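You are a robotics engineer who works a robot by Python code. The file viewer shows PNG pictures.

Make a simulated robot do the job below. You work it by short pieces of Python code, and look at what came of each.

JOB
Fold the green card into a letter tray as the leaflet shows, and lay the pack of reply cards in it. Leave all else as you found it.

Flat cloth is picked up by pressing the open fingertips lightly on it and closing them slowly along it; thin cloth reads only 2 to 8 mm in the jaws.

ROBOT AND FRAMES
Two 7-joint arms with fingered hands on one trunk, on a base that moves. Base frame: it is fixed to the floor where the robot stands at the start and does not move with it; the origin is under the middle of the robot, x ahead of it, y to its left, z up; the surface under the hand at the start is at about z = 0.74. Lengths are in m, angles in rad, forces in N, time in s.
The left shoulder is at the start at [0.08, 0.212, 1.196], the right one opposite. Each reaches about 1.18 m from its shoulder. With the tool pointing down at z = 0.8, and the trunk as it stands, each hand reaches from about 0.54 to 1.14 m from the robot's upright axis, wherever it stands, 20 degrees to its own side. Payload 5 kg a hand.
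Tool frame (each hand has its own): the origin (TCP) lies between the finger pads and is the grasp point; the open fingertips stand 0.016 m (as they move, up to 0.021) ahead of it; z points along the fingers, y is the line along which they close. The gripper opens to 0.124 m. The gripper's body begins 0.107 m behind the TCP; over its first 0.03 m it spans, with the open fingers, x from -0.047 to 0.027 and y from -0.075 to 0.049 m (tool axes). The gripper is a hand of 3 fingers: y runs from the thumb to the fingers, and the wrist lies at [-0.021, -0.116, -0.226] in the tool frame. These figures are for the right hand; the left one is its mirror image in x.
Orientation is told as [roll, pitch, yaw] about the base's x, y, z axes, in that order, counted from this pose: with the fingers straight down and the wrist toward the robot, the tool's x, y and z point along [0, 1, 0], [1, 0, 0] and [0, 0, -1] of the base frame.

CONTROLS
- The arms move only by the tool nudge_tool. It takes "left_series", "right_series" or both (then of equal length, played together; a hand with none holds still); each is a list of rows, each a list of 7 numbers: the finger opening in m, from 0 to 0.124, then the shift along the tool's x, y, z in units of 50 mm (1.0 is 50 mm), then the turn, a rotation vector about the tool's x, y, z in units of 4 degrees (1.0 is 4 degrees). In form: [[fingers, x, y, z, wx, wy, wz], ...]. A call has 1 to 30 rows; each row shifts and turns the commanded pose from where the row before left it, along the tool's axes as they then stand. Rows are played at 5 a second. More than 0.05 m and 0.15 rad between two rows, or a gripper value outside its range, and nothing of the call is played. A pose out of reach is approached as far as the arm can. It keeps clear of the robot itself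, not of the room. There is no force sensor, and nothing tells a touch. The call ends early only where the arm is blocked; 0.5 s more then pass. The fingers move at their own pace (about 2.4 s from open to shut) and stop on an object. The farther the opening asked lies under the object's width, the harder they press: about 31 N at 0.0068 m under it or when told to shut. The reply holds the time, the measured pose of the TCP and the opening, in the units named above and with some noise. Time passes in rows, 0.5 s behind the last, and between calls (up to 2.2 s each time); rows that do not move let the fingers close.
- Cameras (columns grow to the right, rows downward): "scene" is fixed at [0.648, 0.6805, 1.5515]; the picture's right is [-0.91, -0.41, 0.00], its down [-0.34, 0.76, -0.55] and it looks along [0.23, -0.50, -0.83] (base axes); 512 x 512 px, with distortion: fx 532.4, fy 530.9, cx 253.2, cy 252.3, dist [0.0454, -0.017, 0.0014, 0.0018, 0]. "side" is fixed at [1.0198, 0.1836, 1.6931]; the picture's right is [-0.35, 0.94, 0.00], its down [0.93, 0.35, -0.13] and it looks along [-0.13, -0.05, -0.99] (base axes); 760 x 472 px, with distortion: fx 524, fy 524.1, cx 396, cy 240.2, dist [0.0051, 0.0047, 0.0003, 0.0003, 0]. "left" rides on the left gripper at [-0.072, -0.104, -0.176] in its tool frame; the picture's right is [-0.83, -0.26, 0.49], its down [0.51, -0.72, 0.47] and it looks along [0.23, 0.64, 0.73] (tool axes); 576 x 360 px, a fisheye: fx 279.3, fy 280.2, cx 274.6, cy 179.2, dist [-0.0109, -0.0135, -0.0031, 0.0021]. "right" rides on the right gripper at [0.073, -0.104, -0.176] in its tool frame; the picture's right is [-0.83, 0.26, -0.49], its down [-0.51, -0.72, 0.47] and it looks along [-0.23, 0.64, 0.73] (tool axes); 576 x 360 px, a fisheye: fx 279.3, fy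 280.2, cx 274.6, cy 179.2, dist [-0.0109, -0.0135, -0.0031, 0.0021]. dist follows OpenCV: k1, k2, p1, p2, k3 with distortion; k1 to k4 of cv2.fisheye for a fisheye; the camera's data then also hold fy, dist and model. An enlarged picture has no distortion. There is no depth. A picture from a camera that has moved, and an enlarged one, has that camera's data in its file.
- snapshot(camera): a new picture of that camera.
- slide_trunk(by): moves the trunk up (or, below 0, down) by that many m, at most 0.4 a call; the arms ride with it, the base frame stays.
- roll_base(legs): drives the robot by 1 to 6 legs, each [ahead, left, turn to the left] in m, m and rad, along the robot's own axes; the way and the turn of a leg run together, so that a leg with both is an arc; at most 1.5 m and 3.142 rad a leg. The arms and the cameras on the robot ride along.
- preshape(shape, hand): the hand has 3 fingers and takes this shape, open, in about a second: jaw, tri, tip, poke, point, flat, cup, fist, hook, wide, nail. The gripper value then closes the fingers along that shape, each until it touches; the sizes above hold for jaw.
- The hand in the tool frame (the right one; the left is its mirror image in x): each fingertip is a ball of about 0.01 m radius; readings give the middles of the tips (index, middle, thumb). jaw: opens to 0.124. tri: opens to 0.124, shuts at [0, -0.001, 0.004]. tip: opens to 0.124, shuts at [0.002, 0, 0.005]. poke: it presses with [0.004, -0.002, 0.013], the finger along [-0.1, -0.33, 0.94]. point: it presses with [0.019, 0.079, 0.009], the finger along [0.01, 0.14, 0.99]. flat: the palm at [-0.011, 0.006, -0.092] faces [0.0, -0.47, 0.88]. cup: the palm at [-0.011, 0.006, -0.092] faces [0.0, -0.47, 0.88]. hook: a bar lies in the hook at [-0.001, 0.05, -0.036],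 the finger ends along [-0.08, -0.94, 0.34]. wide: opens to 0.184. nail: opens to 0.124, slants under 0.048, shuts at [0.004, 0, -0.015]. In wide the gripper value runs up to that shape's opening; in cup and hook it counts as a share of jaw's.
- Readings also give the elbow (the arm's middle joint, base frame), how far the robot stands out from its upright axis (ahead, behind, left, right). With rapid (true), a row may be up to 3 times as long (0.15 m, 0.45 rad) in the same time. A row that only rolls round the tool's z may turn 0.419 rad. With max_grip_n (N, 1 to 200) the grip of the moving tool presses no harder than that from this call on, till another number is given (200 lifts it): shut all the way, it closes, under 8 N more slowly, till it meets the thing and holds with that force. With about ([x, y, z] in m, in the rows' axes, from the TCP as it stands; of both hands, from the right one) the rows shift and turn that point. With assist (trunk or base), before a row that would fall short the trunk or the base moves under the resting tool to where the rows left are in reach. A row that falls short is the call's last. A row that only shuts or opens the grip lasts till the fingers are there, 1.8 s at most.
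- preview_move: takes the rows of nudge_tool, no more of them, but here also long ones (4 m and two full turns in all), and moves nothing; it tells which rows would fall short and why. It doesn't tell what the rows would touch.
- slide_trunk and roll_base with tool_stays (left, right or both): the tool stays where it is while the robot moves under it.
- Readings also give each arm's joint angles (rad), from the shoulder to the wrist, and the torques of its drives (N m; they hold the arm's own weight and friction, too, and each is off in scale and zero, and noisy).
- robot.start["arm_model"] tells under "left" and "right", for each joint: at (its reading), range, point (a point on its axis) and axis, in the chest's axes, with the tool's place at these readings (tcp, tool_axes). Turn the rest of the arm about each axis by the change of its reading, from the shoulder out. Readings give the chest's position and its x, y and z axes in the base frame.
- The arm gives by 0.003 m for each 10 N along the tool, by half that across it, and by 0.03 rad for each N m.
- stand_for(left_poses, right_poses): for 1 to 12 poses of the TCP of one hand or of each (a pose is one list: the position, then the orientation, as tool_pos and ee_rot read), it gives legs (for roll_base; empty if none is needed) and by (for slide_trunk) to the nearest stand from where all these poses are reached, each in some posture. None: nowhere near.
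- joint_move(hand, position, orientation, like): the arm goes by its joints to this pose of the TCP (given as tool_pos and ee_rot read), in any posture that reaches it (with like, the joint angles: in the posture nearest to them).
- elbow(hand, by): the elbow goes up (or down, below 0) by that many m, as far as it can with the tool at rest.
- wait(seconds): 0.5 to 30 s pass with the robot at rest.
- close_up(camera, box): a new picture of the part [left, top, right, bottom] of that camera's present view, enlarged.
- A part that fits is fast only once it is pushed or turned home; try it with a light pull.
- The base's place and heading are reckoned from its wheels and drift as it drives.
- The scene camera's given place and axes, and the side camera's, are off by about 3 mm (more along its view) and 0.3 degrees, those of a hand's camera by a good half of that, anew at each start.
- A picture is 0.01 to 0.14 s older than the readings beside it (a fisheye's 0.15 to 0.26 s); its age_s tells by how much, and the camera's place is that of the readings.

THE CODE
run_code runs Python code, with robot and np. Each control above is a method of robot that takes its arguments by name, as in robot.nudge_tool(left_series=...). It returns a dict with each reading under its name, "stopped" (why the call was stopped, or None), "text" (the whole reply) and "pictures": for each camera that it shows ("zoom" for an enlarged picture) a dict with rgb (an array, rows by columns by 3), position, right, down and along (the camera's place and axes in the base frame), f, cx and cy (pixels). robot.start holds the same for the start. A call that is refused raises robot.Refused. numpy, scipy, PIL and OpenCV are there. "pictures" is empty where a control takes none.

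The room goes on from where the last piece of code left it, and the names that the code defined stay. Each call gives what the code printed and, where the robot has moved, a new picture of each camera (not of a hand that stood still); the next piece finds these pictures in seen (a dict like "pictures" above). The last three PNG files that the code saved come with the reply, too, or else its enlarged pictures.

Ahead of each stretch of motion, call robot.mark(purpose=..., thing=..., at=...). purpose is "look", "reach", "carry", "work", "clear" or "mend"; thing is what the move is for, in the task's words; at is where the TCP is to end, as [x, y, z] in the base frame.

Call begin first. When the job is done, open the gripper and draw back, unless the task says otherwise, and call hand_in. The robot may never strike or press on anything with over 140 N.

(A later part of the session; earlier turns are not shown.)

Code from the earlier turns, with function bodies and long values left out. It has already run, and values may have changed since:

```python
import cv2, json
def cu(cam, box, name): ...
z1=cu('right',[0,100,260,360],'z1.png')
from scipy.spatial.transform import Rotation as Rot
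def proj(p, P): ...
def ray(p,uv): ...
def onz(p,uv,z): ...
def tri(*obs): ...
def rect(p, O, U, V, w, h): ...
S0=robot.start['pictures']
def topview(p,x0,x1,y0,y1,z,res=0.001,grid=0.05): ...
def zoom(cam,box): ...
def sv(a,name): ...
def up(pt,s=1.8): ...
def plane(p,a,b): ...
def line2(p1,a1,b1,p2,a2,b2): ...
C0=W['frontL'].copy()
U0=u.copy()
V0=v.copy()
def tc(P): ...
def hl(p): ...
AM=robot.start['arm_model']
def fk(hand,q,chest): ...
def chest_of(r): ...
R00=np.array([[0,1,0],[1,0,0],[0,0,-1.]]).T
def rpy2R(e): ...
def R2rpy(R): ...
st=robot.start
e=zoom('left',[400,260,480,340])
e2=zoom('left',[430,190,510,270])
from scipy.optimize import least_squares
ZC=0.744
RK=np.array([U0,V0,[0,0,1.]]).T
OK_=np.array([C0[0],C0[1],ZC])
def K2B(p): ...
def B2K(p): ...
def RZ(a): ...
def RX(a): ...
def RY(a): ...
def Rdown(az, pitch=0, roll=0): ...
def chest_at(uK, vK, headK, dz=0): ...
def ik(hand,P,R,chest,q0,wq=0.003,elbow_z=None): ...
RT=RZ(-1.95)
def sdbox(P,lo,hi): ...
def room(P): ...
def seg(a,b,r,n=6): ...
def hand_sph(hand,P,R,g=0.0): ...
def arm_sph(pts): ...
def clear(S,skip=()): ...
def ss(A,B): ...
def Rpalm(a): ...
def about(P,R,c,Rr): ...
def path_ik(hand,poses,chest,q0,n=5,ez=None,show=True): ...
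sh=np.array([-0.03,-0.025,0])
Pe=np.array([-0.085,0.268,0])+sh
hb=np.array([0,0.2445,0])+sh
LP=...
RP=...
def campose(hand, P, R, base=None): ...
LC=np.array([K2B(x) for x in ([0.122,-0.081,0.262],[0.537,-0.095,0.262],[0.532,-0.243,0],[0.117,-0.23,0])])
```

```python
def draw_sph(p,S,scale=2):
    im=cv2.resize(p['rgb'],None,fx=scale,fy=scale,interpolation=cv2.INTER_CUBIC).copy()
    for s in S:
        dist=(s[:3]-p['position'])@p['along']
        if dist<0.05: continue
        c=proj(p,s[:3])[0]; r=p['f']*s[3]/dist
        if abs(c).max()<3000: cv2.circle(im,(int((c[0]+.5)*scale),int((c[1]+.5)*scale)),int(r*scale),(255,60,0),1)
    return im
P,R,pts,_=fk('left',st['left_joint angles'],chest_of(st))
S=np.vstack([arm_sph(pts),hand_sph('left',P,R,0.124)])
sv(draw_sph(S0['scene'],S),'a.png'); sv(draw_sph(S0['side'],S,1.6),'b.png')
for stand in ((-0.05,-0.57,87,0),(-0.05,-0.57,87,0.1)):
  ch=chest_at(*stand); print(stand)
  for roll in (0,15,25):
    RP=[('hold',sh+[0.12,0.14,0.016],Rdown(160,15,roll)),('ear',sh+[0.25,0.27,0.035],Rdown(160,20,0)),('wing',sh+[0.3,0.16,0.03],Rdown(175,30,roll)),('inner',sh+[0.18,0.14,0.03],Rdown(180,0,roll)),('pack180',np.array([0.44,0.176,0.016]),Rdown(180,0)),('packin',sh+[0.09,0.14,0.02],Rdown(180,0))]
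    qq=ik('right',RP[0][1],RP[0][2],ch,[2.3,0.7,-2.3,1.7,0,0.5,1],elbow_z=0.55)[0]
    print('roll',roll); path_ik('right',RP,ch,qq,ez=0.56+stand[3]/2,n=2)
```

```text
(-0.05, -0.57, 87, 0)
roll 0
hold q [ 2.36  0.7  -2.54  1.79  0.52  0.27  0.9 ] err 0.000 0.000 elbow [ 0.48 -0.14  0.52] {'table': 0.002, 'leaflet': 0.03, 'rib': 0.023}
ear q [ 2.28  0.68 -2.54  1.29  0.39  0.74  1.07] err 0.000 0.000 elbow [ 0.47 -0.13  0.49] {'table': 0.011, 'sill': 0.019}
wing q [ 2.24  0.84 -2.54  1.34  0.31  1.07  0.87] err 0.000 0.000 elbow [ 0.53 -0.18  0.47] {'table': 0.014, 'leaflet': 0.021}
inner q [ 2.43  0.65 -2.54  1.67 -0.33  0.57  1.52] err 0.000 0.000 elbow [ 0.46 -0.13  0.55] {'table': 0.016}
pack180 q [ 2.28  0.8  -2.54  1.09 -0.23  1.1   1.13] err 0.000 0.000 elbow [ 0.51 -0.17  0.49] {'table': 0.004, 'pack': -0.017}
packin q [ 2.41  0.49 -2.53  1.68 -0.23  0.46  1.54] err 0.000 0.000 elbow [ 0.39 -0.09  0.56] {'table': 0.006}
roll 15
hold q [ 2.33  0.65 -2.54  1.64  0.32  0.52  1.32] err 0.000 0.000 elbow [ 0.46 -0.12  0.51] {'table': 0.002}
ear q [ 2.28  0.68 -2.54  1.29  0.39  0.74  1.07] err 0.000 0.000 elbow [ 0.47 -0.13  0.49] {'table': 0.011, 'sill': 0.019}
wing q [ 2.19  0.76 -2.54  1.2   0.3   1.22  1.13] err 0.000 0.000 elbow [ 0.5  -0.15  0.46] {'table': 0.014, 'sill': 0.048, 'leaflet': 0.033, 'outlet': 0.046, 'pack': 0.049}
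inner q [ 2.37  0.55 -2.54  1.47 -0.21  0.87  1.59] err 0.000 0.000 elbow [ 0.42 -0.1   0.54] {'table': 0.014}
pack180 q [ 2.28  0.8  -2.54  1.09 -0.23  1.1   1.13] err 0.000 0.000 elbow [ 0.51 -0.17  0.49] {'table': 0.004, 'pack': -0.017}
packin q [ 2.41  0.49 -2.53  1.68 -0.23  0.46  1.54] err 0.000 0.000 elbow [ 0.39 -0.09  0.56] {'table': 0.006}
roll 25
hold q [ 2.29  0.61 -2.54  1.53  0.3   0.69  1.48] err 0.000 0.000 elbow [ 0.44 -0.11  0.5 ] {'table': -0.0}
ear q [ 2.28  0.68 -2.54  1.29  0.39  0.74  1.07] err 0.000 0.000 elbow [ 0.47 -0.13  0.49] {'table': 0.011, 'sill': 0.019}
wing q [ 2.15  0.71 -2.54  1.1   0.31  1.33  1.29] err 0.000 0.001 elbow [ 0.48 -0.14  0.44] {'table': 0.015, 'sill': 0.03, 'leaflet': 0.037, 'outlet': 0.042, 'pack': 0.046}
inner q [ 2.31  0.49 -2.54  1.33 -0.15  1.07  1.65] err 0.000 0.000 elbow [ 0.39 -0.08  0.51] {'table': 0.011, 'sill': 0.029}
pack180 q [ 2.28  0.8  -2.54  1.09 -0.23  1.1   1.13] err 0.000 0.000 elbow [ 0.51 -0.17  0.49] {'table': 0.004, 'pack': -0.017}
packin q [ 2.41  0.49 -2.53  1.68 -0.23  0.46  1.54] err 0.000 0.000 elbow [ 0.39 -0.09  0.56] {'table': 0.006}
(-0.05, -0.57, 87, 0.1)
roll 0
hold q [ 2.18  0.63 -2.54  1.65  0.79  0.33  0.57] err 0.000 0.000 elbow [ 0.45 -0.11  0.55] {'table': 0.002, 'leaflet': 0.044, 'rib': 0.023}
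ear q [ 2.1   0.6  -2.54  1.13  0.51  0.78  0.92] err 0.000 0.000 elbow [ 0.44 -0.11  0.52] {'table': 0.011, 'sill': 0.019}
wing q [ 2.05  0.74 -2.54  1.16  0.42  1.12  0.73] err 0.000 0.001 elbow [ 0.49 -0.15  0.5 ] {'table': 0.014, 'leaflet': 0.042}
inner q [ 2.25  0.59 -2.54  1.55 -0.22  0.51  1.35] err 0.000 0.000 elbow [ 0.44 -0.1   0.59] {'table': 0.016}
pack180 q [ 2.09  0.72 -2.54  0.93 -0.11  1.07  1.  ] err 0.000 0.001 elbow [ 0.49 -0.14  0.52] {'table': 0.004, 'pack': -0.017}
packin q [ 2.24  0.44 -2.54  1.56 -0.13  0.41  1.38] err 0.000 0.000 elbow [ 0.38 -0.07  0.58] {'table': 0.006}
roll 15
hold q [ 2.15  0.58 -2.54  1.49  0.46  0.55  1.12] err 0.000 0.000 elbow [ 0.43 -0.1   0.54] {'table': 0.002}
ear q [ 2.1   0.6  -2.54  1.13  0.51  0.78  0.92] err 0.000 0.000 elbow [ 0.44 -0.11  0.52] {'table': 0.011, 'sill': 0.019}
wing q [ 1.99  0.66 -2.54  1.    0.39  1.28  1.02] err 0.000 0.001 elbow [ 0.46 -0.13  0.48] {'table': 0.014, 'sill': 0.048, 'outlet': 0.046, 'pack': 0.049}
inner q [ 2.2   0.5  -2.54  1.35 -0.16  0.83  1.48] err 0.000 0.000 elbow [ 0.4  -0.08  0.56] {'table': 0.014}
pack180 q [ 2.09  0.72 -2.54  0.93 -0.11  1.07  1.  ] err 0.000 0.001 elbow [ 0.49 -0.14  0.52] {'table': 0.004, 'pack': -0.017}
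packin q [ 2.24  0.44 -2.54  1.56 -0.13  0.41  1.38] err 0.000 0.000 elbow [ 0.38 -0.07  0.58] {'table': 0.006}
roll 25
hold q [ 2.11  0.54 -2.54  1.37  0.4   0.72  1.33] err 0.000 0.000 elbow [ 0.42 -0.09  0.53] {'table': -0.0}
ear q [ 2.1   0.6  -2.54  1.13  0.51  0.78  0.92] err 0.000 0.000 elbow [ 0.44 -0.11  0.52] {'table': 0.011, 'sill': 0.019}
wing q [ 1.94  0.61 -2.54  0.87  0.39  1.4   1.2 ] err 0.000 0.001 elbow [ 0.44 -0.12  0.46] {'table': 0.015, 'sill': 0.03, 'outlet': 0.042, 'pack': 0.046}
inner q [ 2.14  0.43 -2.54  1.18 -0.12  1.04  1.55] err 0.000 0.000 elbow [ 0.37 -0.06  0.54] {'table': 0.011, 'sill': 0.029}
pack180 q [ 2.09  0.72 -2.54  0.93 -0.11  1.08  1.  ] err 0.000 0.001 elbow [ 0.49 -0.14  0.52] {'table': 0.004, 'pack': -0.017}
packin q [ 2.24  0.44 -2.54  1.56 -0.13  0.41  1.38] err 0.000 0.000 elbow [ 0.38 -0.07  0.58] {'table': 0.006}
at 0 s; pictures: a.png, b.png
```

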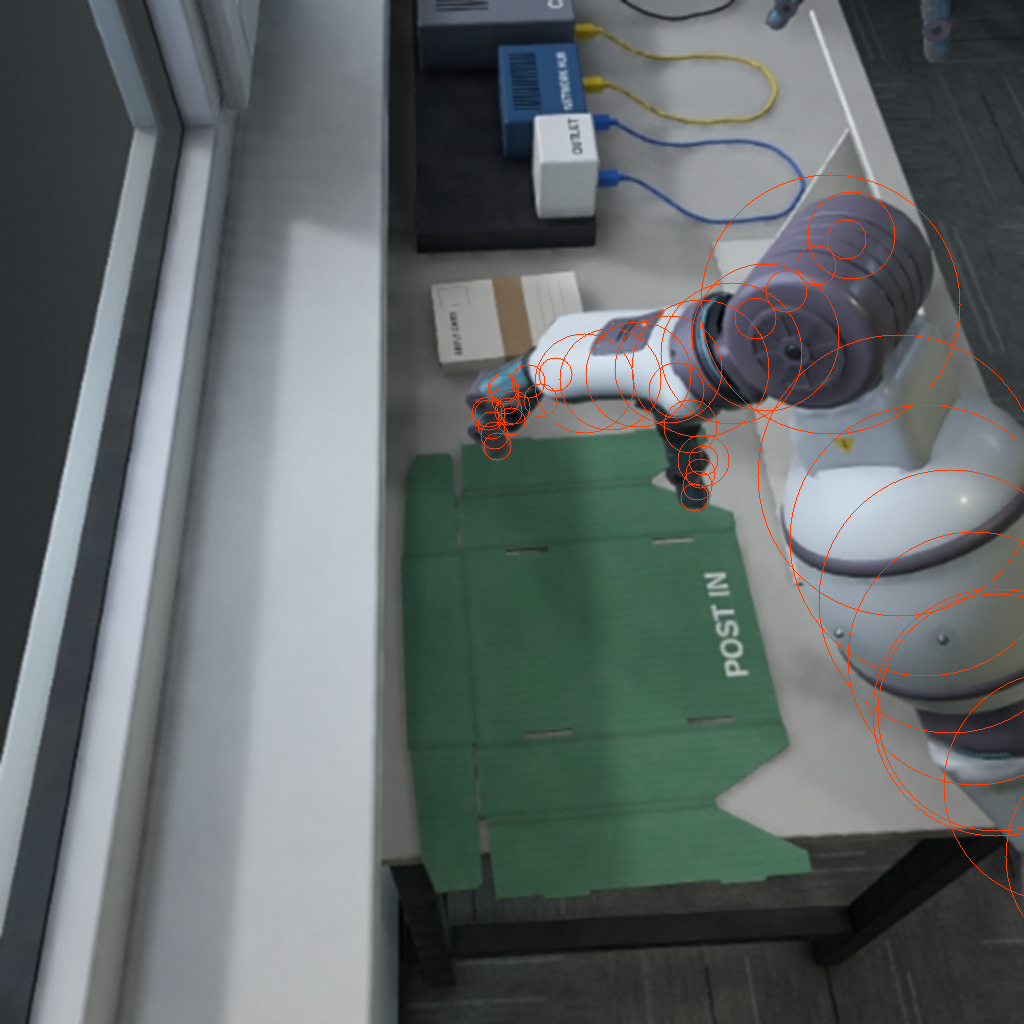

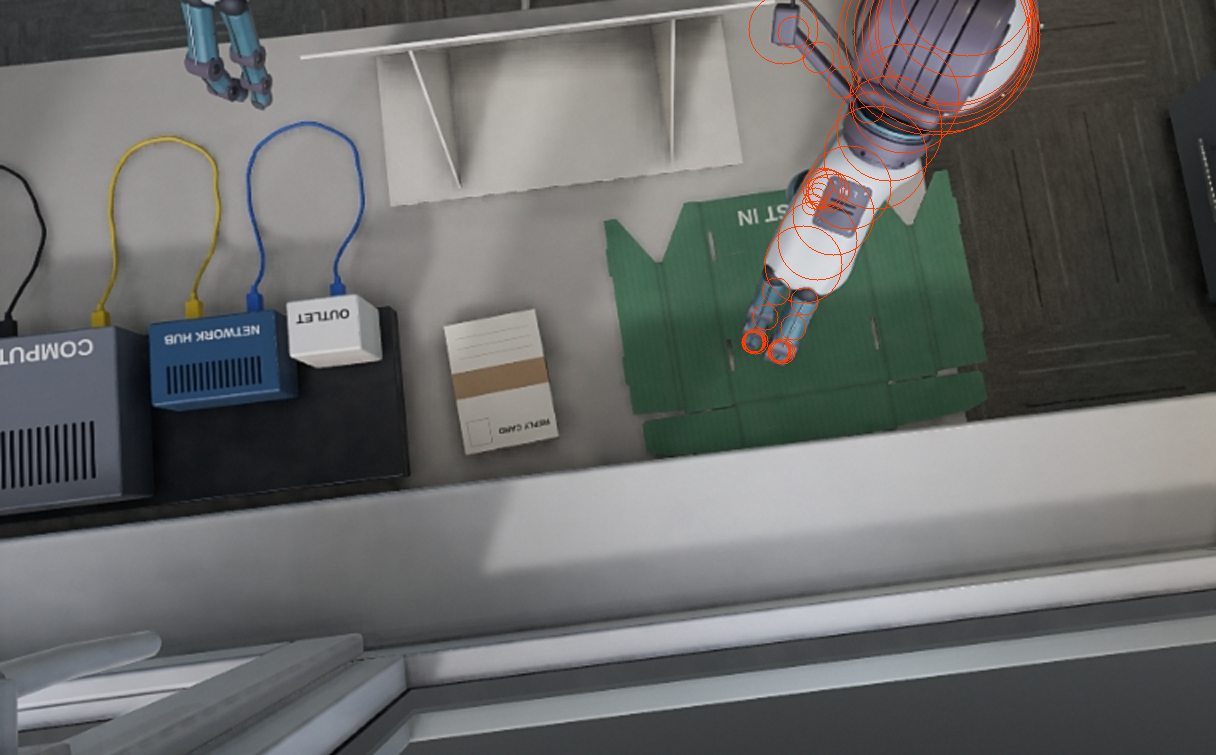

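```python
def chestK(r):
    cp,cR=chest_of(r); return B2K(cp),RK.T@cR
ch0=chestK(st)
q0=np.array(st['right_joint angles'])
def jpath(hand,qa,qb,ch,n=10):
    for t in np.linspace(0,1,n+1):
        q=qa+(qb-qa)*t; P,R,pts,_=fk(hand,q,ch); print(round(t,1),np.round(P,3),'z',np.round(R[:,2],2),'y',np.round(R[:,1],2),'el',np.round(pts[3],2),clear(np.vstack([arm_sph(pts),hand_sph(hand,P,R,0.1)])))
P1=np.array([0.555,-0.16,0.37]); R1=Rdown(75)
q1_,e1,e2,pts=ik('right',P1,R1,ch0,q0); print(q1_,e1,e2)
for P2,az in (([0.48,-0.15,0.37],130),([0.5,-0.12,0.36],135)):
    R2=Rdown(az,0,10)
    q2_,e1,e2,pts=ik('right',np.array(P2),R2,ch0,[2.6,1.0,-2.4,1.7,-0.8,0.8,2.0],wq=0.01,elbow_z=0.6); print(q2_,e1,e2,pts[3])
    jpath('right',q1_,q2_,ch0)
    c=campose('right',K2B(P2),RK@R2); print(np.round(proj(c,LC)).tolist())
c=campose('right',K2B(P1),RK@R1); print(np.round(proj(c,LC)).tolist())
```

```text
[ 1.6357  0.9416 -0.6338  2.0068 -1.9882  1.6409 -2.6   ] 1.0024059235669414e-07 1.2597612757573805e-06
[ 2.6795  0.9574 -2.066   1.7479 -0.7536  1.0447  2.5369] 2.2599537502611975e-06 2.4032165780929382e-05 [ 0.6488 -0.6402  0.6031]
0.0 [ 0.555 -0.16   0.37 ] z [-0.  0. -1.] y [0.26 0.97 0.  ] el [ 0.66 -0.62  0.34] {}
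0.1 [ 0.504 -0.131  0.376] z [-0.33  0.07 -0.94] y [ 0.53  0.83 -0.13] el [ 0.66 -0.61  0.37] {}
0.2 [ 0.467 -0.105  0.385] z [-0.58  0.2  -0.79] y [ 0.71  0.59 -0.38] el [ 0.67 -0.61  0.4 ] {}
0.3 [ 0.448 -0.082  0.392] z [-0.69  0.39 -0.6 ] y [ 0.72  0.26 -0.65] el [ 0.67 -0.6   0.42] {}
0.4 [ 0.446 -0.064  0.393] z [-0.64  0.61 -0.47] y [ 0.52 -0.11 -0.85] el [ 0.67 -0.6   0.45] {}
0.5 [ 0.456 -0.057  0.386] z [-0.44  0.78 -0.43] y [ 0.15 -0.41 -0.9 ] el [ 0.67 -0.6   0.48] {}
0.6 [ 0.472 -0.063  0.373] z [-0.17  0.84 -0.52] y [-0.31 -0.54 -0.78] el [ 0.67 -0.6   0.5 ] {'leaflet': 0.044}
0.7 [ 0.485 -0.083  0.359] z [ 0.07  0.73 -0.68] y [-0.72 -0.43 -0.54] el [ 0.66 -0.61  0.53] {'leaflet': 0.046}
0.8 [ 0.491 -0.11   0.351] z [ 0.19  0.47 -0.86] y [-0.96 -0.1  -0.26] el [ 0.66 -0.62  0.56] {}
0.9 [ 0.488 -0.135  0.354] z [ 0.12  0.15 -0.98] y [-0.93  0.36 -0.06] el [ 0.65 -0.63  0.58] {}
1.0 [ 0.48 -0.15  0.37] z [-0.13 -0.11 -0.98] y [-0.64  0.77  0.  ] el [ 0.65 -0.64  0.6 ] {}
[[181.0, 70.0], [308.0, 294.0], [183.0, 351.0], [113.0, 174.0]]
[ 2.626   0.882  -2.0648  1.6102 -0.6792  1.1039  2.374 ] 1.961499134009405e-06 1.815027660515805e-05 [ 0.6434 -0.6013  0.6027]
0.0 [ 0.555 -0.16   0.37 ] z [-0.  0. -1.] y [0.26 0.97 0.  ] el [ 0.66 -0.62  0.34] {}
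0.1 [ 0.504 -0.13   0.371] z [-0.34  0.05 -0.94] y [ 0.52  0.84 -0.15] el [ 0.66 -0.61  0.37] {}
0.2 [ 0.468 -0.102  0.376] z [-0.6   0.17 -0.79] y [ 0.69  0.6  -0.4 ] el [ 0.66 -0.6   0.39] {}
0.3 [ 0.449 -0.076  0.379] z [-0.71  0.35 -0.61] y [ 0.7   0.26 -0.67] el [ 0.66 -0.59  0.42] {}
0.4 [ 0.446 -0.056  0.377] z [-0.67  0.56 -0.48] y [ 0.51 -0.12 -0.85] el [ 0.66 -0.58  0.44] {'leaflet': 0.047}
0.5 [ 0.456 -0.045  0.368] z [-0.49  0.74 -0.46] y [ 0.15 -0.44 -0.88] el [ 0.66 -0.58  0.47] {'leaflet': 0.04}
0.6 [ 0.472 -0.047  0.355] z [-0.24  0.8  -0.54] y [-0.29 -0.59 -0.75] el [ 0.66 -0.58  0.5 ] {'leaflet': 0.029}
0.7 [ 0.489 -0.062  0.342] z [ 0.    0.71 -0.71] y [-0.7  -0.5  -0.51] el [ 0.66 -0.58  0.52] {'leaflet': 0.027}
0.8 [ 0.499 -0.085  0.336] z [ 0.13  0.46 -0.88] y [-0.95 -0.18 -0.24] el [ 0.65 -0.59  0.55] {'leaflet': 0.038}
0.9 [ 0.501 -0.107  0.341] z [ 0.09  0.15 -0.98] y [-0.96  0.28 -0.05] el [ 0.65 -0.59  0.58] {}
1.0 [ 0.5  -0.12  0.36] z [-0.12 -0.12 -0.98] y [-0.71  0.71  0.  ] el [ 0.64 -0.6   0.6 ] {}
[[180.0, 60.0], [281.0, 293.0], [160.0, 344.0], [111.0, 162.0]]
[[-39.0, 104.0], [220.0, 211.0], [164.0, 333.0], [-20.0, 255.0]]
at 0 s; pictures: none, as the robot has not moved
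```

```python
last=st
CMD={h:[np.array(st[h+'_tool_pos']),rpy2R(st[h+'_ee_rot']),0.124] for h in ('left','right')}
def meas(h,r=None):
    r=r or last; return B2K(r[h+'_tool_pos']),RK.T@rpy2R(r[h+'_ee_rot'])
def cmdK(h): return B2K(CMD[h][0]),RK.T@CMD[h][1],CMD[h][2]
def resync(h):
    CMD[h][0]=np.array(last[h+'_tool_pos']); CMD[h][1]=rpy2R(last[h+'_ee_rot'])
def lin(a,b,step=0.03,ang=7.0,n=None,ease=False):
    # a,b: (P,R,g) in K; gives the poses after a up to b
    dv=Rot.from_matrix(b[1]@a[1].T).as_rotvec()
    k=1.5 if ease else 1
    n=n or max(1,int(np.ceil(k*max(np.linalg.norm(np.array(b[0])-a[0])/step,np.degrees(np.linalg.norm(dv))/ang)-1e-6)))
    out=[]
    for t in np.linspace(0,1,n+1)[1:]:
        if ease: t=t*t*(3-2*t)
        out.append((np.array(a[0])+(np.array(b[0])-a[0])*t,Rot.from_rotvec(dv*t).as_matrix()@a[1],a[2]+(b[2]-a[2])*t))
    return out
def smooth(way,step=0.03,ang=7.0,n=None):
    # flowing path through way points (P,R,g), first = present pose
    from scipy.interpolate import PchipInterpolator
    from scipy.spatial.transform import Slerp
    d=[max(np.linalg.norm(np.array(b[0])-a[0])/step,np.degrees(Rot.from_matrix(b[1]@a[1].T).magnitude())/ang,1e-3) for a,b in zip(way,way[1:])]
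    s=np.r_[0,np.cumsum(d)]; n=n or int(np.ceil(s[-1]))
    fP=PchipInterpolator(s,np.array([w[0] for w in way])); fR=Slerp(s,Rot.from_matrix([w[1] for w in way]))
    return [(fP(t),fR(min(t,s[-1])).as_matrix(),float(np.interp(t,s,[w[2] for w in way]))) for t in np.linspace(0,s[-1],n+1)[1:]]
def rows_of(h,poses,start=None):
    p,R,_=start or cmdK(h); rows=[]
    for P,Rn,g in poses:
        d=R.T@(np.array(P)-p); w=Rot.from_matrix(R.T@Rn).as_rotvec()
        rows.append([float(np.clip(g,0,0.184))]+[float(x) for x in d/0.05]+[float(x) for x in np.degrees(w)/4]); p,R=np.array(P),Rn
    return rows
def report(hands=('left','right')):
    for h in hands:
        P,R=meas(h); c=cmdK(h); pts=fk(h,last[h+'_joint angles'],chestK(last))[2]
        print(h,'K',np.round(P,4),'err mm',np.round((P-c[0])*1000,1),'deg',np.round(np.degrees(Rot.from_matrix(R@c[1].T).as_rotvec()),1),'g',last[h+'_grip_width'],'q',last[h+'_joint angles'],'elbow',np.round(B2K(last[h+'_elbow']),2),'arm clear',clear(arm_sph(pts)))
    print('t',last['t'],'stopped',last['stopped'])
def go(left=None,right=None,**kw):
    global last
    n=max(len(left or []),len(right or []))
    T={h:list(x)+[x[-1]]*(n-len(x)) for h,x in (('left',left),('right',right)) if x}
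    nch=int(np.ceil(n/30)); sz=int(np.ceil(n/nch))
    for i in range(0,n,sz):
        a={h+'_series':rows_of(h,T[h][i:i+sz]) for h in T}
        last=robot.nudge_tool(**a,**kw)
        for h in T:
            P,R,g=T[h][i:i+sz][-1]; CMD[h]=[K2B(P),RK@R,g]
        if last['stopped'] or 'short' in last['text']:
            print(last['text']); break
    report(list(T)); return last
def prev(left=None,right=None):
    a={}
    for h,x in (('left',left),('right',right)):
        if x:
            if len(x)>30: x=[x[int(i)] for i in np.linspace(0,len(x)-1,30)]
            a[h+'_series']=rows_of(h,x)
    print(robot.preview_move(**a)['text'])
P1=np.array([0.47,-0.19,0.37]); R1=Rdown(88)
c=campose('right',K2B(P1),RK@R1); print(np.round(proj(c,LC)).tolist())
a=cmdK('right')
tr=smooth([a,(np.array([0.56,-0.17,0.30]),Rdown(68),0.11),(P1,R1,0.07)],step=0.03,ang=6)
print(len(tr),[clear(hand_sph('right',p,R,g)) for p,R,g in tr]); prev(right=tr)
```

```text
[[49.0, 70.0], [296.0, 223.0], [201.0, 331.0], [24.0, 220.0]]
7 [{'leaflet': 0.037}, {'leaflet': 0.033}, {'leaflet': 0.039}, {'leaflet': 0.05}, {}, {}, {}]
every row is in reach
right fingertips at the last pose, as now bent (base frame): [[0.705, -0.167, 1.109], [0.717, -0.189, 1.108], [0.582, -0.241, 1.111]]
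at 0 s; pictures: scene, side
```

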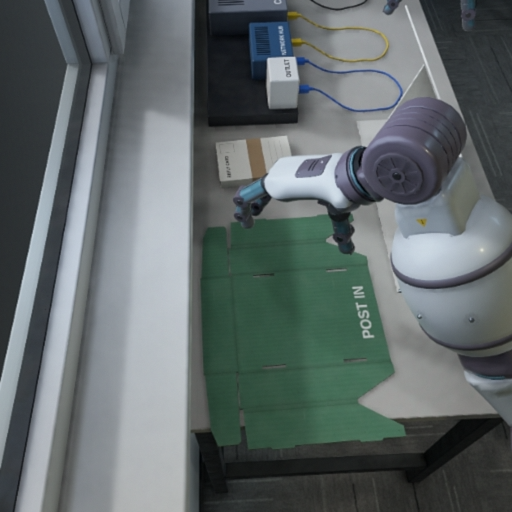

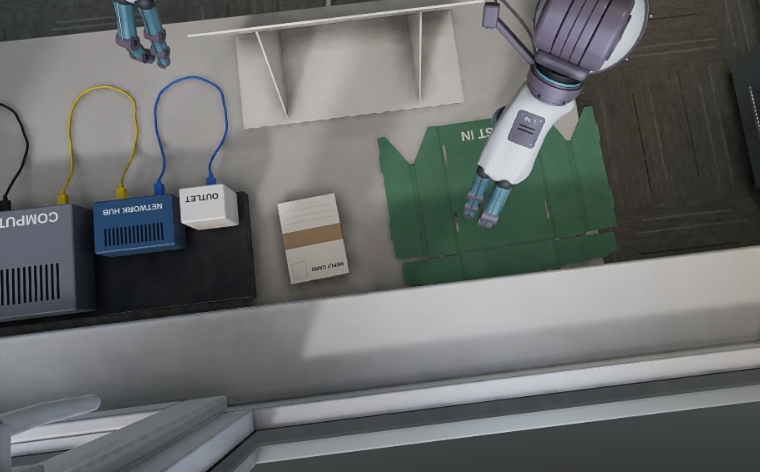

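```python
tr=smooth([a,(np.array([0.56,-0.17,0.30]),Rdown(68),0.124),(P1,R1,0.10)],step=0.03,ang=6)
robot.mark(purpose='reach',thing='green card (over the leaflet, reading it on the way)',at=K2B(P1).tolist())
go(right=tr); print(last['text'])
lz=zoom('right',[10,55,310,345])
TLk,TRk,BRk,BLk=LC
sv(rect(lz,TLk-0.015*(TRk-TLk)/0.415+0.03*(TLk-BLk),(TRk-TLk)/1000,(BLk-TLk)/730,1080,800),'a.png')
```

```text
right K [ 0.4726 -0.1921  0.3683] err mm [ 2.6 -2.1 -1.7] deg [-0.1  0.   0.1] g 0.1018 q [1.627, 0.958, -0.63, 2.157, -1.854, 1.613, -2.644] elbow [ 0.66 -0.63  0.34] arm clear {}
t 1.9 stopped None
t: 1.9
left_tool_pos: [0.7736, 0.2454, 0.9321]
left_ee_rot: [0.0, 0.0, 0.0]
left_grip_width: 0.1238
left_shape: jaw
left_fingertips: [[-0.0086, 0.0709, 0.0041], [0.0166, 0.0714, 0.0046], [0.0002, -0.072, 0.002]]
left_joint angles: [1.114, 0.265, -0.084, 1.937, 0.269, -1.843, 0.176]
left_joint torques: [31.88, 6.76, 5.62, 11.24, -0.26, 1.21, 0.11]
left_elbow: [0.3665, 0.3344, 0.8307]
right_tool_pos: [0.6458, -0.2116, 1.1123]
right_ee_rot: [0.0, 0.001, 0.48]
right_grip_width: 0.1018
right_shape: jaw
right_fingertips: [[0.0084, 0.0559, 0.0074], [-0.0141, 0.0583, 0.0043], [0.0, -0.0539, 0.005]]
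right_joint angles: [1.627, 0.958, -0.63, 2.157, -1.854, 1.613, -2.644]
right_joint torques: [32.04, 10.29, 17.42, 1.88, -0.75, -1.28, 0.42]
right_elbow: [0.3531, -0.5925, 1.0878]
right joints allow a turn about the tool's z of: [5.76, -0.349]
trunk travel left (down, up): [-0.391, 0.173]
robot x, y, heading: [-0.0028, 0.0011, 0.001]
stands out: [0.869, 0.274, 0.408, 0.686]
chest position: [0.0633, -0.0003, 1.2063]
chest axes: [[0.8635, 0.0, -0.5043], [0.0, 1.0, -0.0001], [0.5043, 0.0001, 0.8635]]
at 2 s; pictures: scene, right, side, a.png
```

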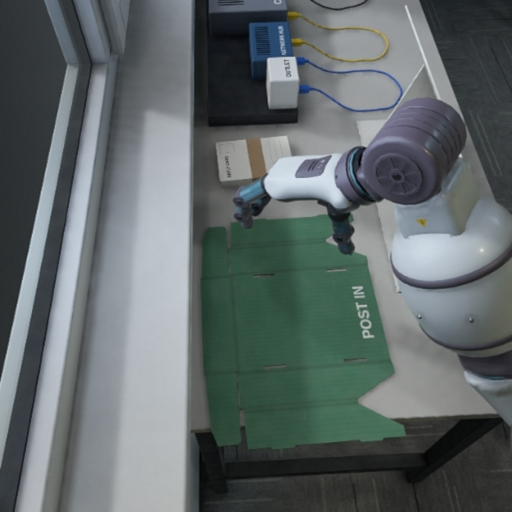

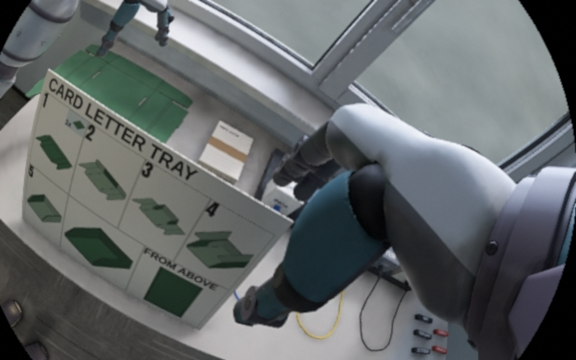

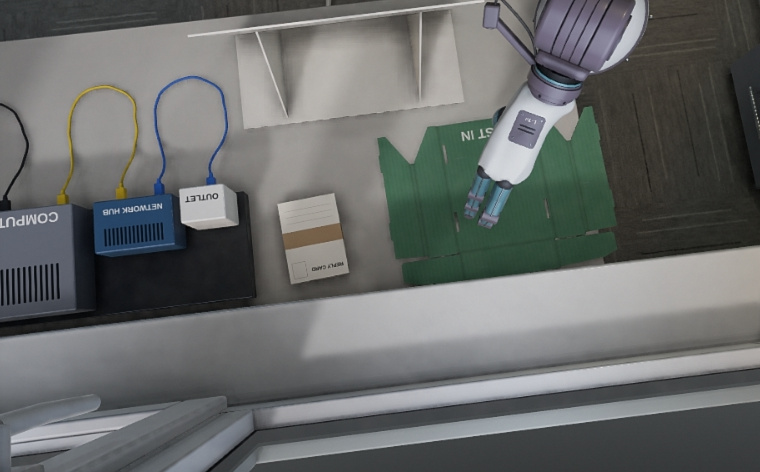

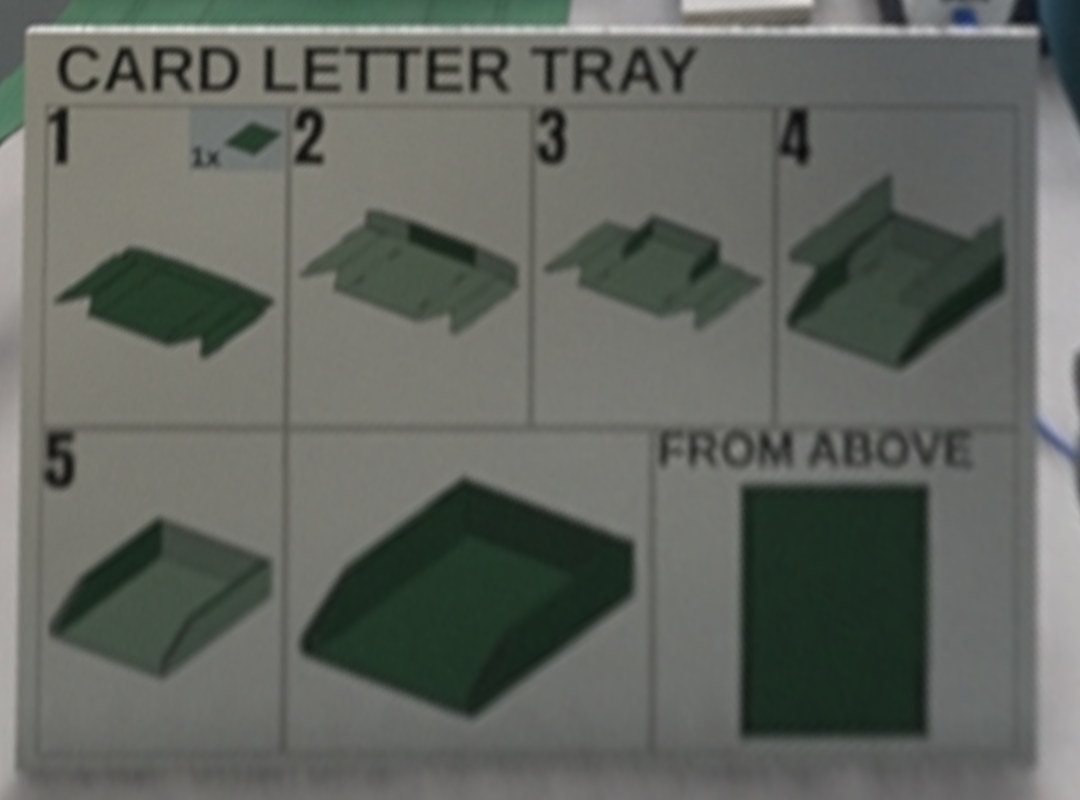

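```python
ims=[]
for box in ([20,85,140,205],[115,150,265,300],[10,170,150,310]):
    z=zoom('right',box); ims.append(rect(z,TLk-0.015*(TRk-TLk)/0.415+0.03*(TLk-BLk),(TRk-TLk)/1400,(BLk-TLk)/1020,1500,1100))
im=ims[0].copy()
for x in ims[1:]:
    m=(im.sum(2)==0); m=cv2.dilate(m.astype(np.uint8),np.ones((7,7)))>0; im[m]=x[m]
sv(np.clip(im.astype(float)*1.6,0,255).astype(np.uint8),'a.png')
sv(np.clip(cv2.resize(zoom('right',[0,230,130,360])['rgb'],None,fx=1.4,fy=1.4)*1.6,0,255).astype(np.uint8),'b.png')
last=robot.snapshot(camera='right'); print(last.keys())
```

```text
dict_keys(['stopped', 'text', 'taken', 'pictures'])
at 2 s; pictures: a.png, b.png
```

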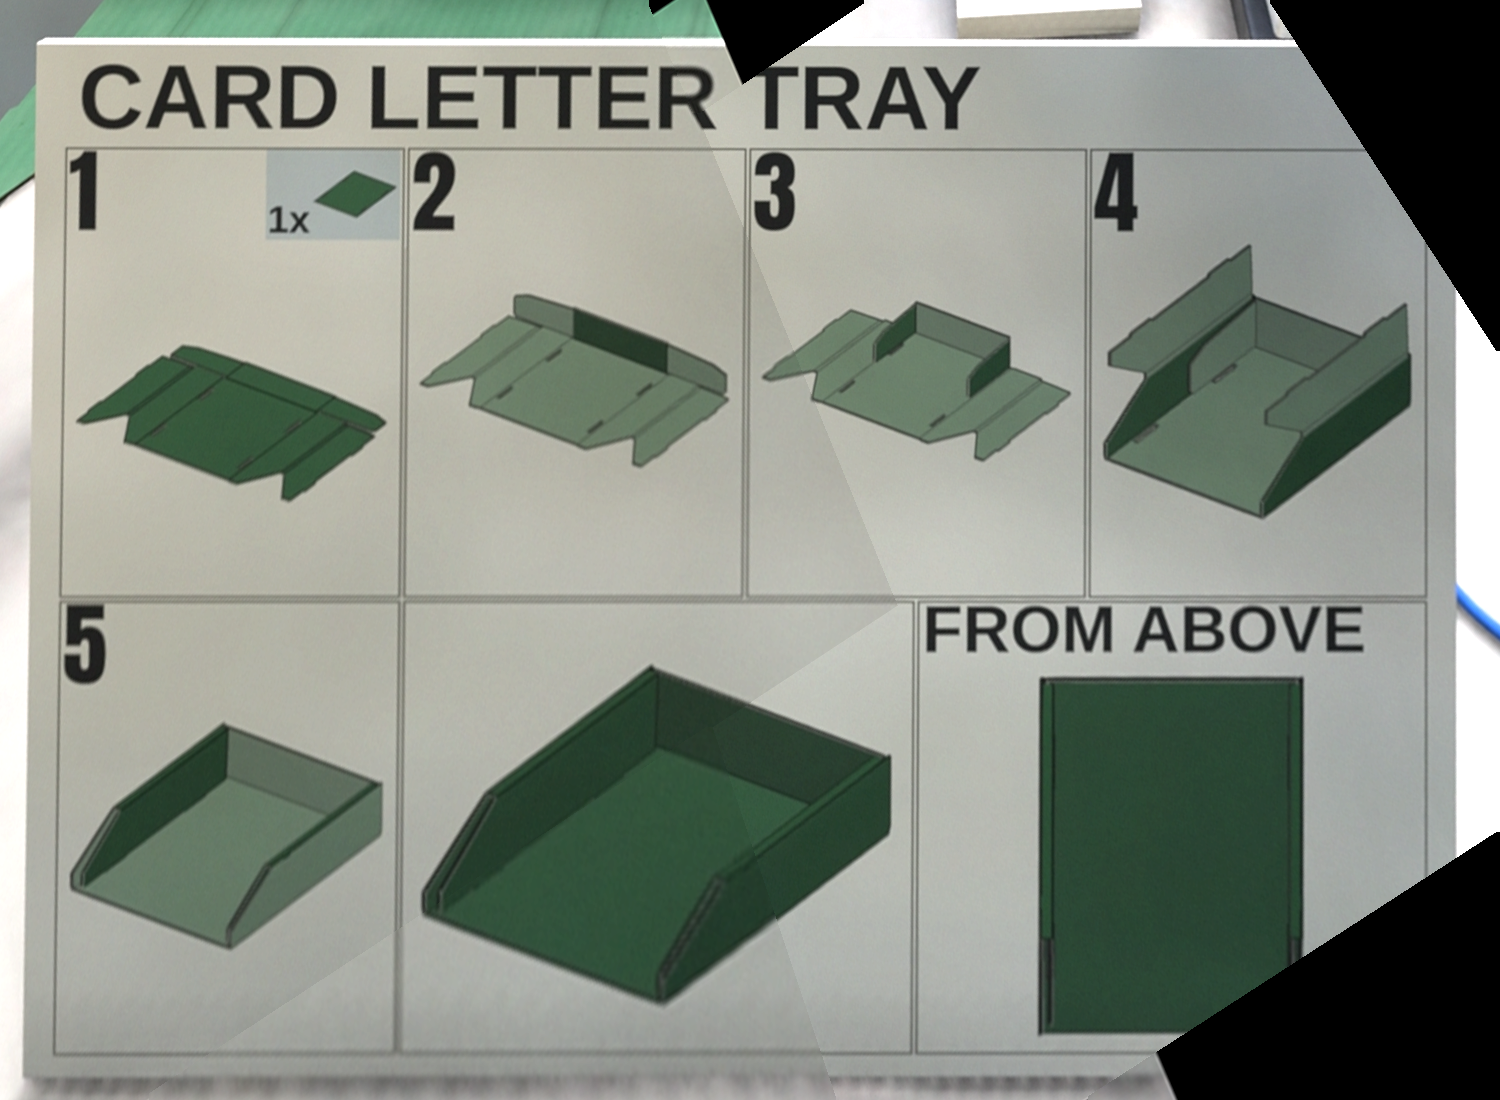

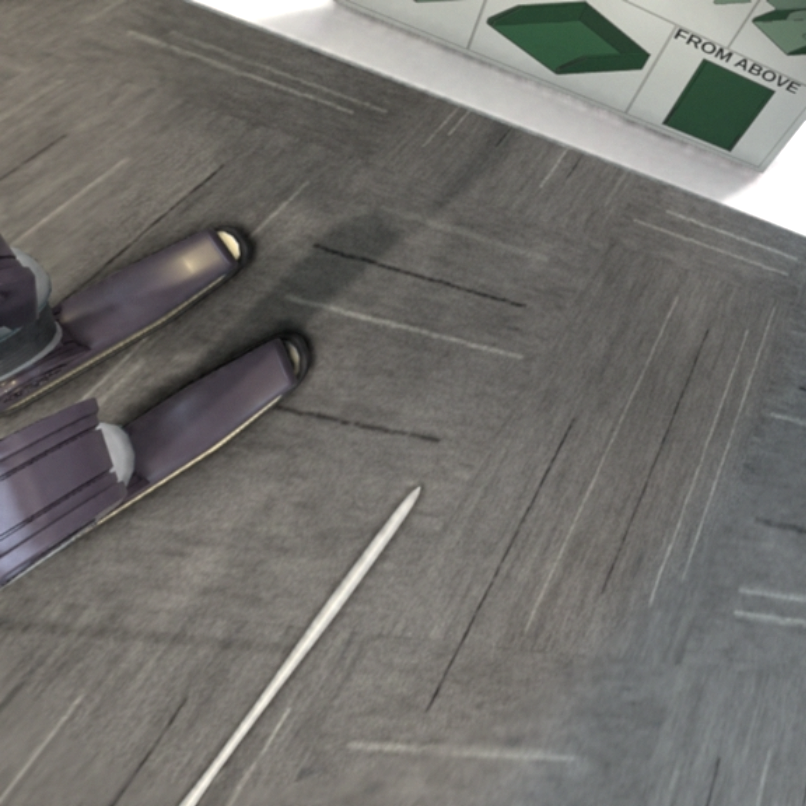

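```python
# last was overwritten by the snapshot: rebuild from the printed readings
last=dict(st); last.update({'right_tool_pos':[0.6458,-0.2116,1.1123],'right_ee_rot':[0,0.001,0.48],'right_joint angles':[1.627,0.958,-0.63,2.157,-1.854,1.613,-2.644]})
b0=B2K([-0.0028,0.0011,0]); h0=90-np.degrees(np.arctan2(V0[1],V0[0]))+0.057
print(b0,h0)
worst={}
for t in np.linspace(0,1,11):
    ch=chest_at(b0[0]+(-0.05-b0[0])*t,b0[1]+(-0.57-b0[1])*t,h0+(87-h0)*t)
    for h in ('left','right'):
        P,R,pts,_=fk(h,last[h+'_joint angles'],ch)
        for k,x in clear(np.vstack([arm_sph(pts),hand_sph(h,P,R,0.12)])).items(): worst[h+k]=min(worst.get(h+k,1),x)
        if t==1: print(h,P,pts[3])
print(worst)
th=np.radians(87-h0); d=RZ(-h0)@np.array([-0.05-b0[0],-0.57-b0[1],0]); leg=RZ(-np.degrees(th)/2)@d/np.sinc(th/2/np.pi); print(leg,th)
qa=np.array(last['right_joint angles'])
for P2,R2 in (([0.13,0.11,0.30],Rdown(160,10,10)),([0.12,0.12,0.22],Rdown(160,10,10))):
    qb,e1,e2,pts=ik('right',np.array(P2),R2,ch,[2.5,0.7,-2.4,1.7,0,0.6,1.3],wq=0.01,elbow_z=0.62); print(qb,e1,e2)
    jpath('right',qa,qb,ch)
```

```text
[-0.0311 -0.6527 -0.744 ] 60.65787372563253
left [-0.2545  0.2179  0.1876] [-0.3643 -0.1843  0.0866]
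right [0.1956 0.0669 0.3695] [ 0.5587 -0.2445  0.3451]
{'lefttable': 0.025, 'leftsill': 0.04}
[0.0748 0.0415 0.    ] 0.45975683546381957
[ 2.7364  0.8766 -2.3455  1.8172 -0.4226  0.7227  2.1886] 4.683262788342569e-06 6.915510839251242e-05
0.0 [0.196 0.067 0.37 ] z [ 0. -0. -1.] y [-0.41  0.91 -0.  ] el [ 0.56 -0.24  0.35] {}
0.1 [0.127 0.058 0.367] z [-0.31 -0.19 -0.93] y [-0.16  0.98 -0.15] el [ 0.55 -0.23  0.37] {}
0.2 [0.073 0.055 0.369] z [-0.59 -0.29 -0.75] y [ 0.08  0.9  -0.42] el [ 0.55 -0.22  0.4 ] {}
0.3 [0.036 0.061 0.371] z [-0.81 -0.25 -0.53] y [ 0.27  0.64 -0.72] el [ 0.55 -0.21  0.42] {}
0.4 [0.016 0.076 0.365] z [-0.93 -0.06 -0.37] y [ 0.35  0.21 -0.91] el [ 0.54 -0.2   0.45] {}
0.5 [0.014 0.094 0.35 ] z [-0.92  0.22 -0.33] y [ 0.27 -0.28 -0.92] el [ 0.54 -0.2   0.48] {}
0.6 [0.029 0.108 0.328] z [-0.77  0.46 -0.44] y [ 0.01 -0.68 -0.73] el [ 0.54 -0.2   0.51] {}
0.7 [0.054 0.113 0.306] z [-0.54  0.55 -0.64] y [-0.37 -0.83 -0.41] el [ 0.54 -0.2   0.54] {}
0.8 [0.082 0.11  0.291] z [-0.3   0.45 -0.84] y [-0.75 -0.65 -0.09] el [ 0.53 -0.21  0.57] {}
0.9 [0.108 0.105 0.289] z [-0.17  0.19 -0.97] y [-0.97 -0.2   0.13] el [ 0.53 -0.22  0.6 ] {}
1.0 [0.13 0.11 0.3 ] z [-0.22 -0.1  -0.97] y [-0.92  0.37  0.17] el [ 0.53 -0.24  0.63] {}
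[ 2.6829  0.7799 -2.4808  1.7952 -0.2232  0.5986  1.9446] 4.0576527847395436e-06 5.4449437124173995e-05
0.0 [0.196 0.067 0.37 ] z [ 0. -0. -1.] y [-0.41  0.91 -0.  ] el [ 0.56 -0.24  0.35] {}
0.1 [0.118 0.054 0.359] z [-0.31 -0.22 -0.92] y [-0.21  0.96 -0.16] el [ 0.55 -0.23  0.37] {}
0.2 [0.055 0.043 0.354] z [-0.58 -0.36 -0.73] y [ 0.01  0.89 -0.45] el [ 0.54 -0.21  0.39] {}
0.3 [0.01  0.043 0.35 ] z [-0.8  -0.35 -0.49] y [ 0.18  0.63 -0.75] el [ 0.54 -0.2   0.42] {}
0.4 [-0.017  0.054  0.338] z [-0.93 -0.18 -0.31] y [ 0.28  0.19 -0.94] el [ 0.53 -0.19  0.44] {}
0.5 [-0.025  0.071  0.315] z [-0.96  0.09 -0.28] y [ 0.24 -0.32 -0.92] el [ 0.52 -0.18  0.47] {}
0.6 [-0.015  0.087  0.285] z [-0.85  0.34 -0.4 ] y [ 0.03 -0.73 -0.68] el [ 0.52 -0.18  0.5 ] {}
0.7 [0.011 0.097 0.254] z [-0.63  0.46 -0.62] y [-0.33 -0.89 -0.33] el [ 0.51 -0.18  0.53] {}
0.8 [0.045 0.102 0.229] z [-0.38  0.4  -0.84] y [-0.71 -0.7  -0.  ] el [ 0.51 -0.18  0.56] {}
0.9 [0.082 0.106 0.218] z [-0.21  0.17 -0.96] y [-0.96 -0.22  0.18] el [ 0.51 -0.19  0.59] {}
1.0 [0.12 0.12 0.22] z [-0.22 -0.1  -0.97] y [-0.92  0.37  0.17] el [ 0.5  -0.2   0.62] {}
at 2 s; pictures: none, as the robot has not moved
```

```python
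robot.mark(purpose='reach',thing='green card',at=K2B([0.196,0.067,0.37]).tolist())
last=robot.roll_base(legs=[[0.0748,0.0415,0.46]]); print(last['text'])
resync('left'); resync('right'); report()
```

```text
t: 4.3
left_tool_pos: [0.6478, 0.6182, 0.9317]
left_ee_rot: [-0.001, 0.002, 0.456]
left_grip_width: 0.1238
left_shape: jaw
left_fingertips: [[-0.0086, 0.0709, 0.0041], [0.0166, 0.0714, 0.0046], [0.0002, -0.072, 0.002]]
left_joint angles: [1.114, 0.265, -0.084, 1.937, 0.269, -1.843, 0.176]
left_joint torques: [32.77, 5.95, 4.39, 11.17, -0.43, 1.06, 0.14]
left_elbow: [0.2423, 0.5161, 0.8297]
right_tool_pos: [0.7349, 0.151, 1.1133]
right_ee_rot: [0.001, 0.0, 0.935]
right_grip_width: 0.0986
right_shape: jaw
right_fingertips: [[0.0087, 0.0599, 0.0056], [-0.0148, 0.0587, 0.0046], [0.0003, -0.0608, 0.0026]]
right_joint angles: [1.628, 0.956, -0.632, 2.157, -1.854, 1.613, -2.644]
right_joint torques: [32.77, 9.61, 16.83, 2.22, -0.8, -1.29, 0.45]
right_elbow: [0.6426, -0.3176, 1.0886]
trunk travel left (down, up): [-0.391, 0.173]
robot x, y, heading: [0.0635, 0.0563, 0.456]
stands out: [0.868, 0.274, 0.408, 0.686]
chest position: [0.1186, 0.0845, 1.2062]
chest axes: [[0.7755, 0.3802, -0.5041], [-0.44, 0.898, 0.0004], [0.4528, 0.2215, 0.8636]]
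left K [-0.2494  0.217   0.1877] err mm [0. 0. 0.] deg [0. 0. 0.] g 0.1238 q [1.114, 0.265, -0.084, 1.937, 0.269, -1.843, 0.176] elbow [-0.36 -0.19  0.09] arm clear {}
right K [0.2004 0.0636 0.3693] err mm [0. 0. 0.] deg [0. 0. 0.] g 0.0986 q [1.628, 0.956, -0.632, 2.157, -1.854, 1.613, -2.644] elbow [ 0.56 -0.25  0.34] arm clear {}
t 4.3 stopped None
at 4 s; pictures: scene, right, left, side
```

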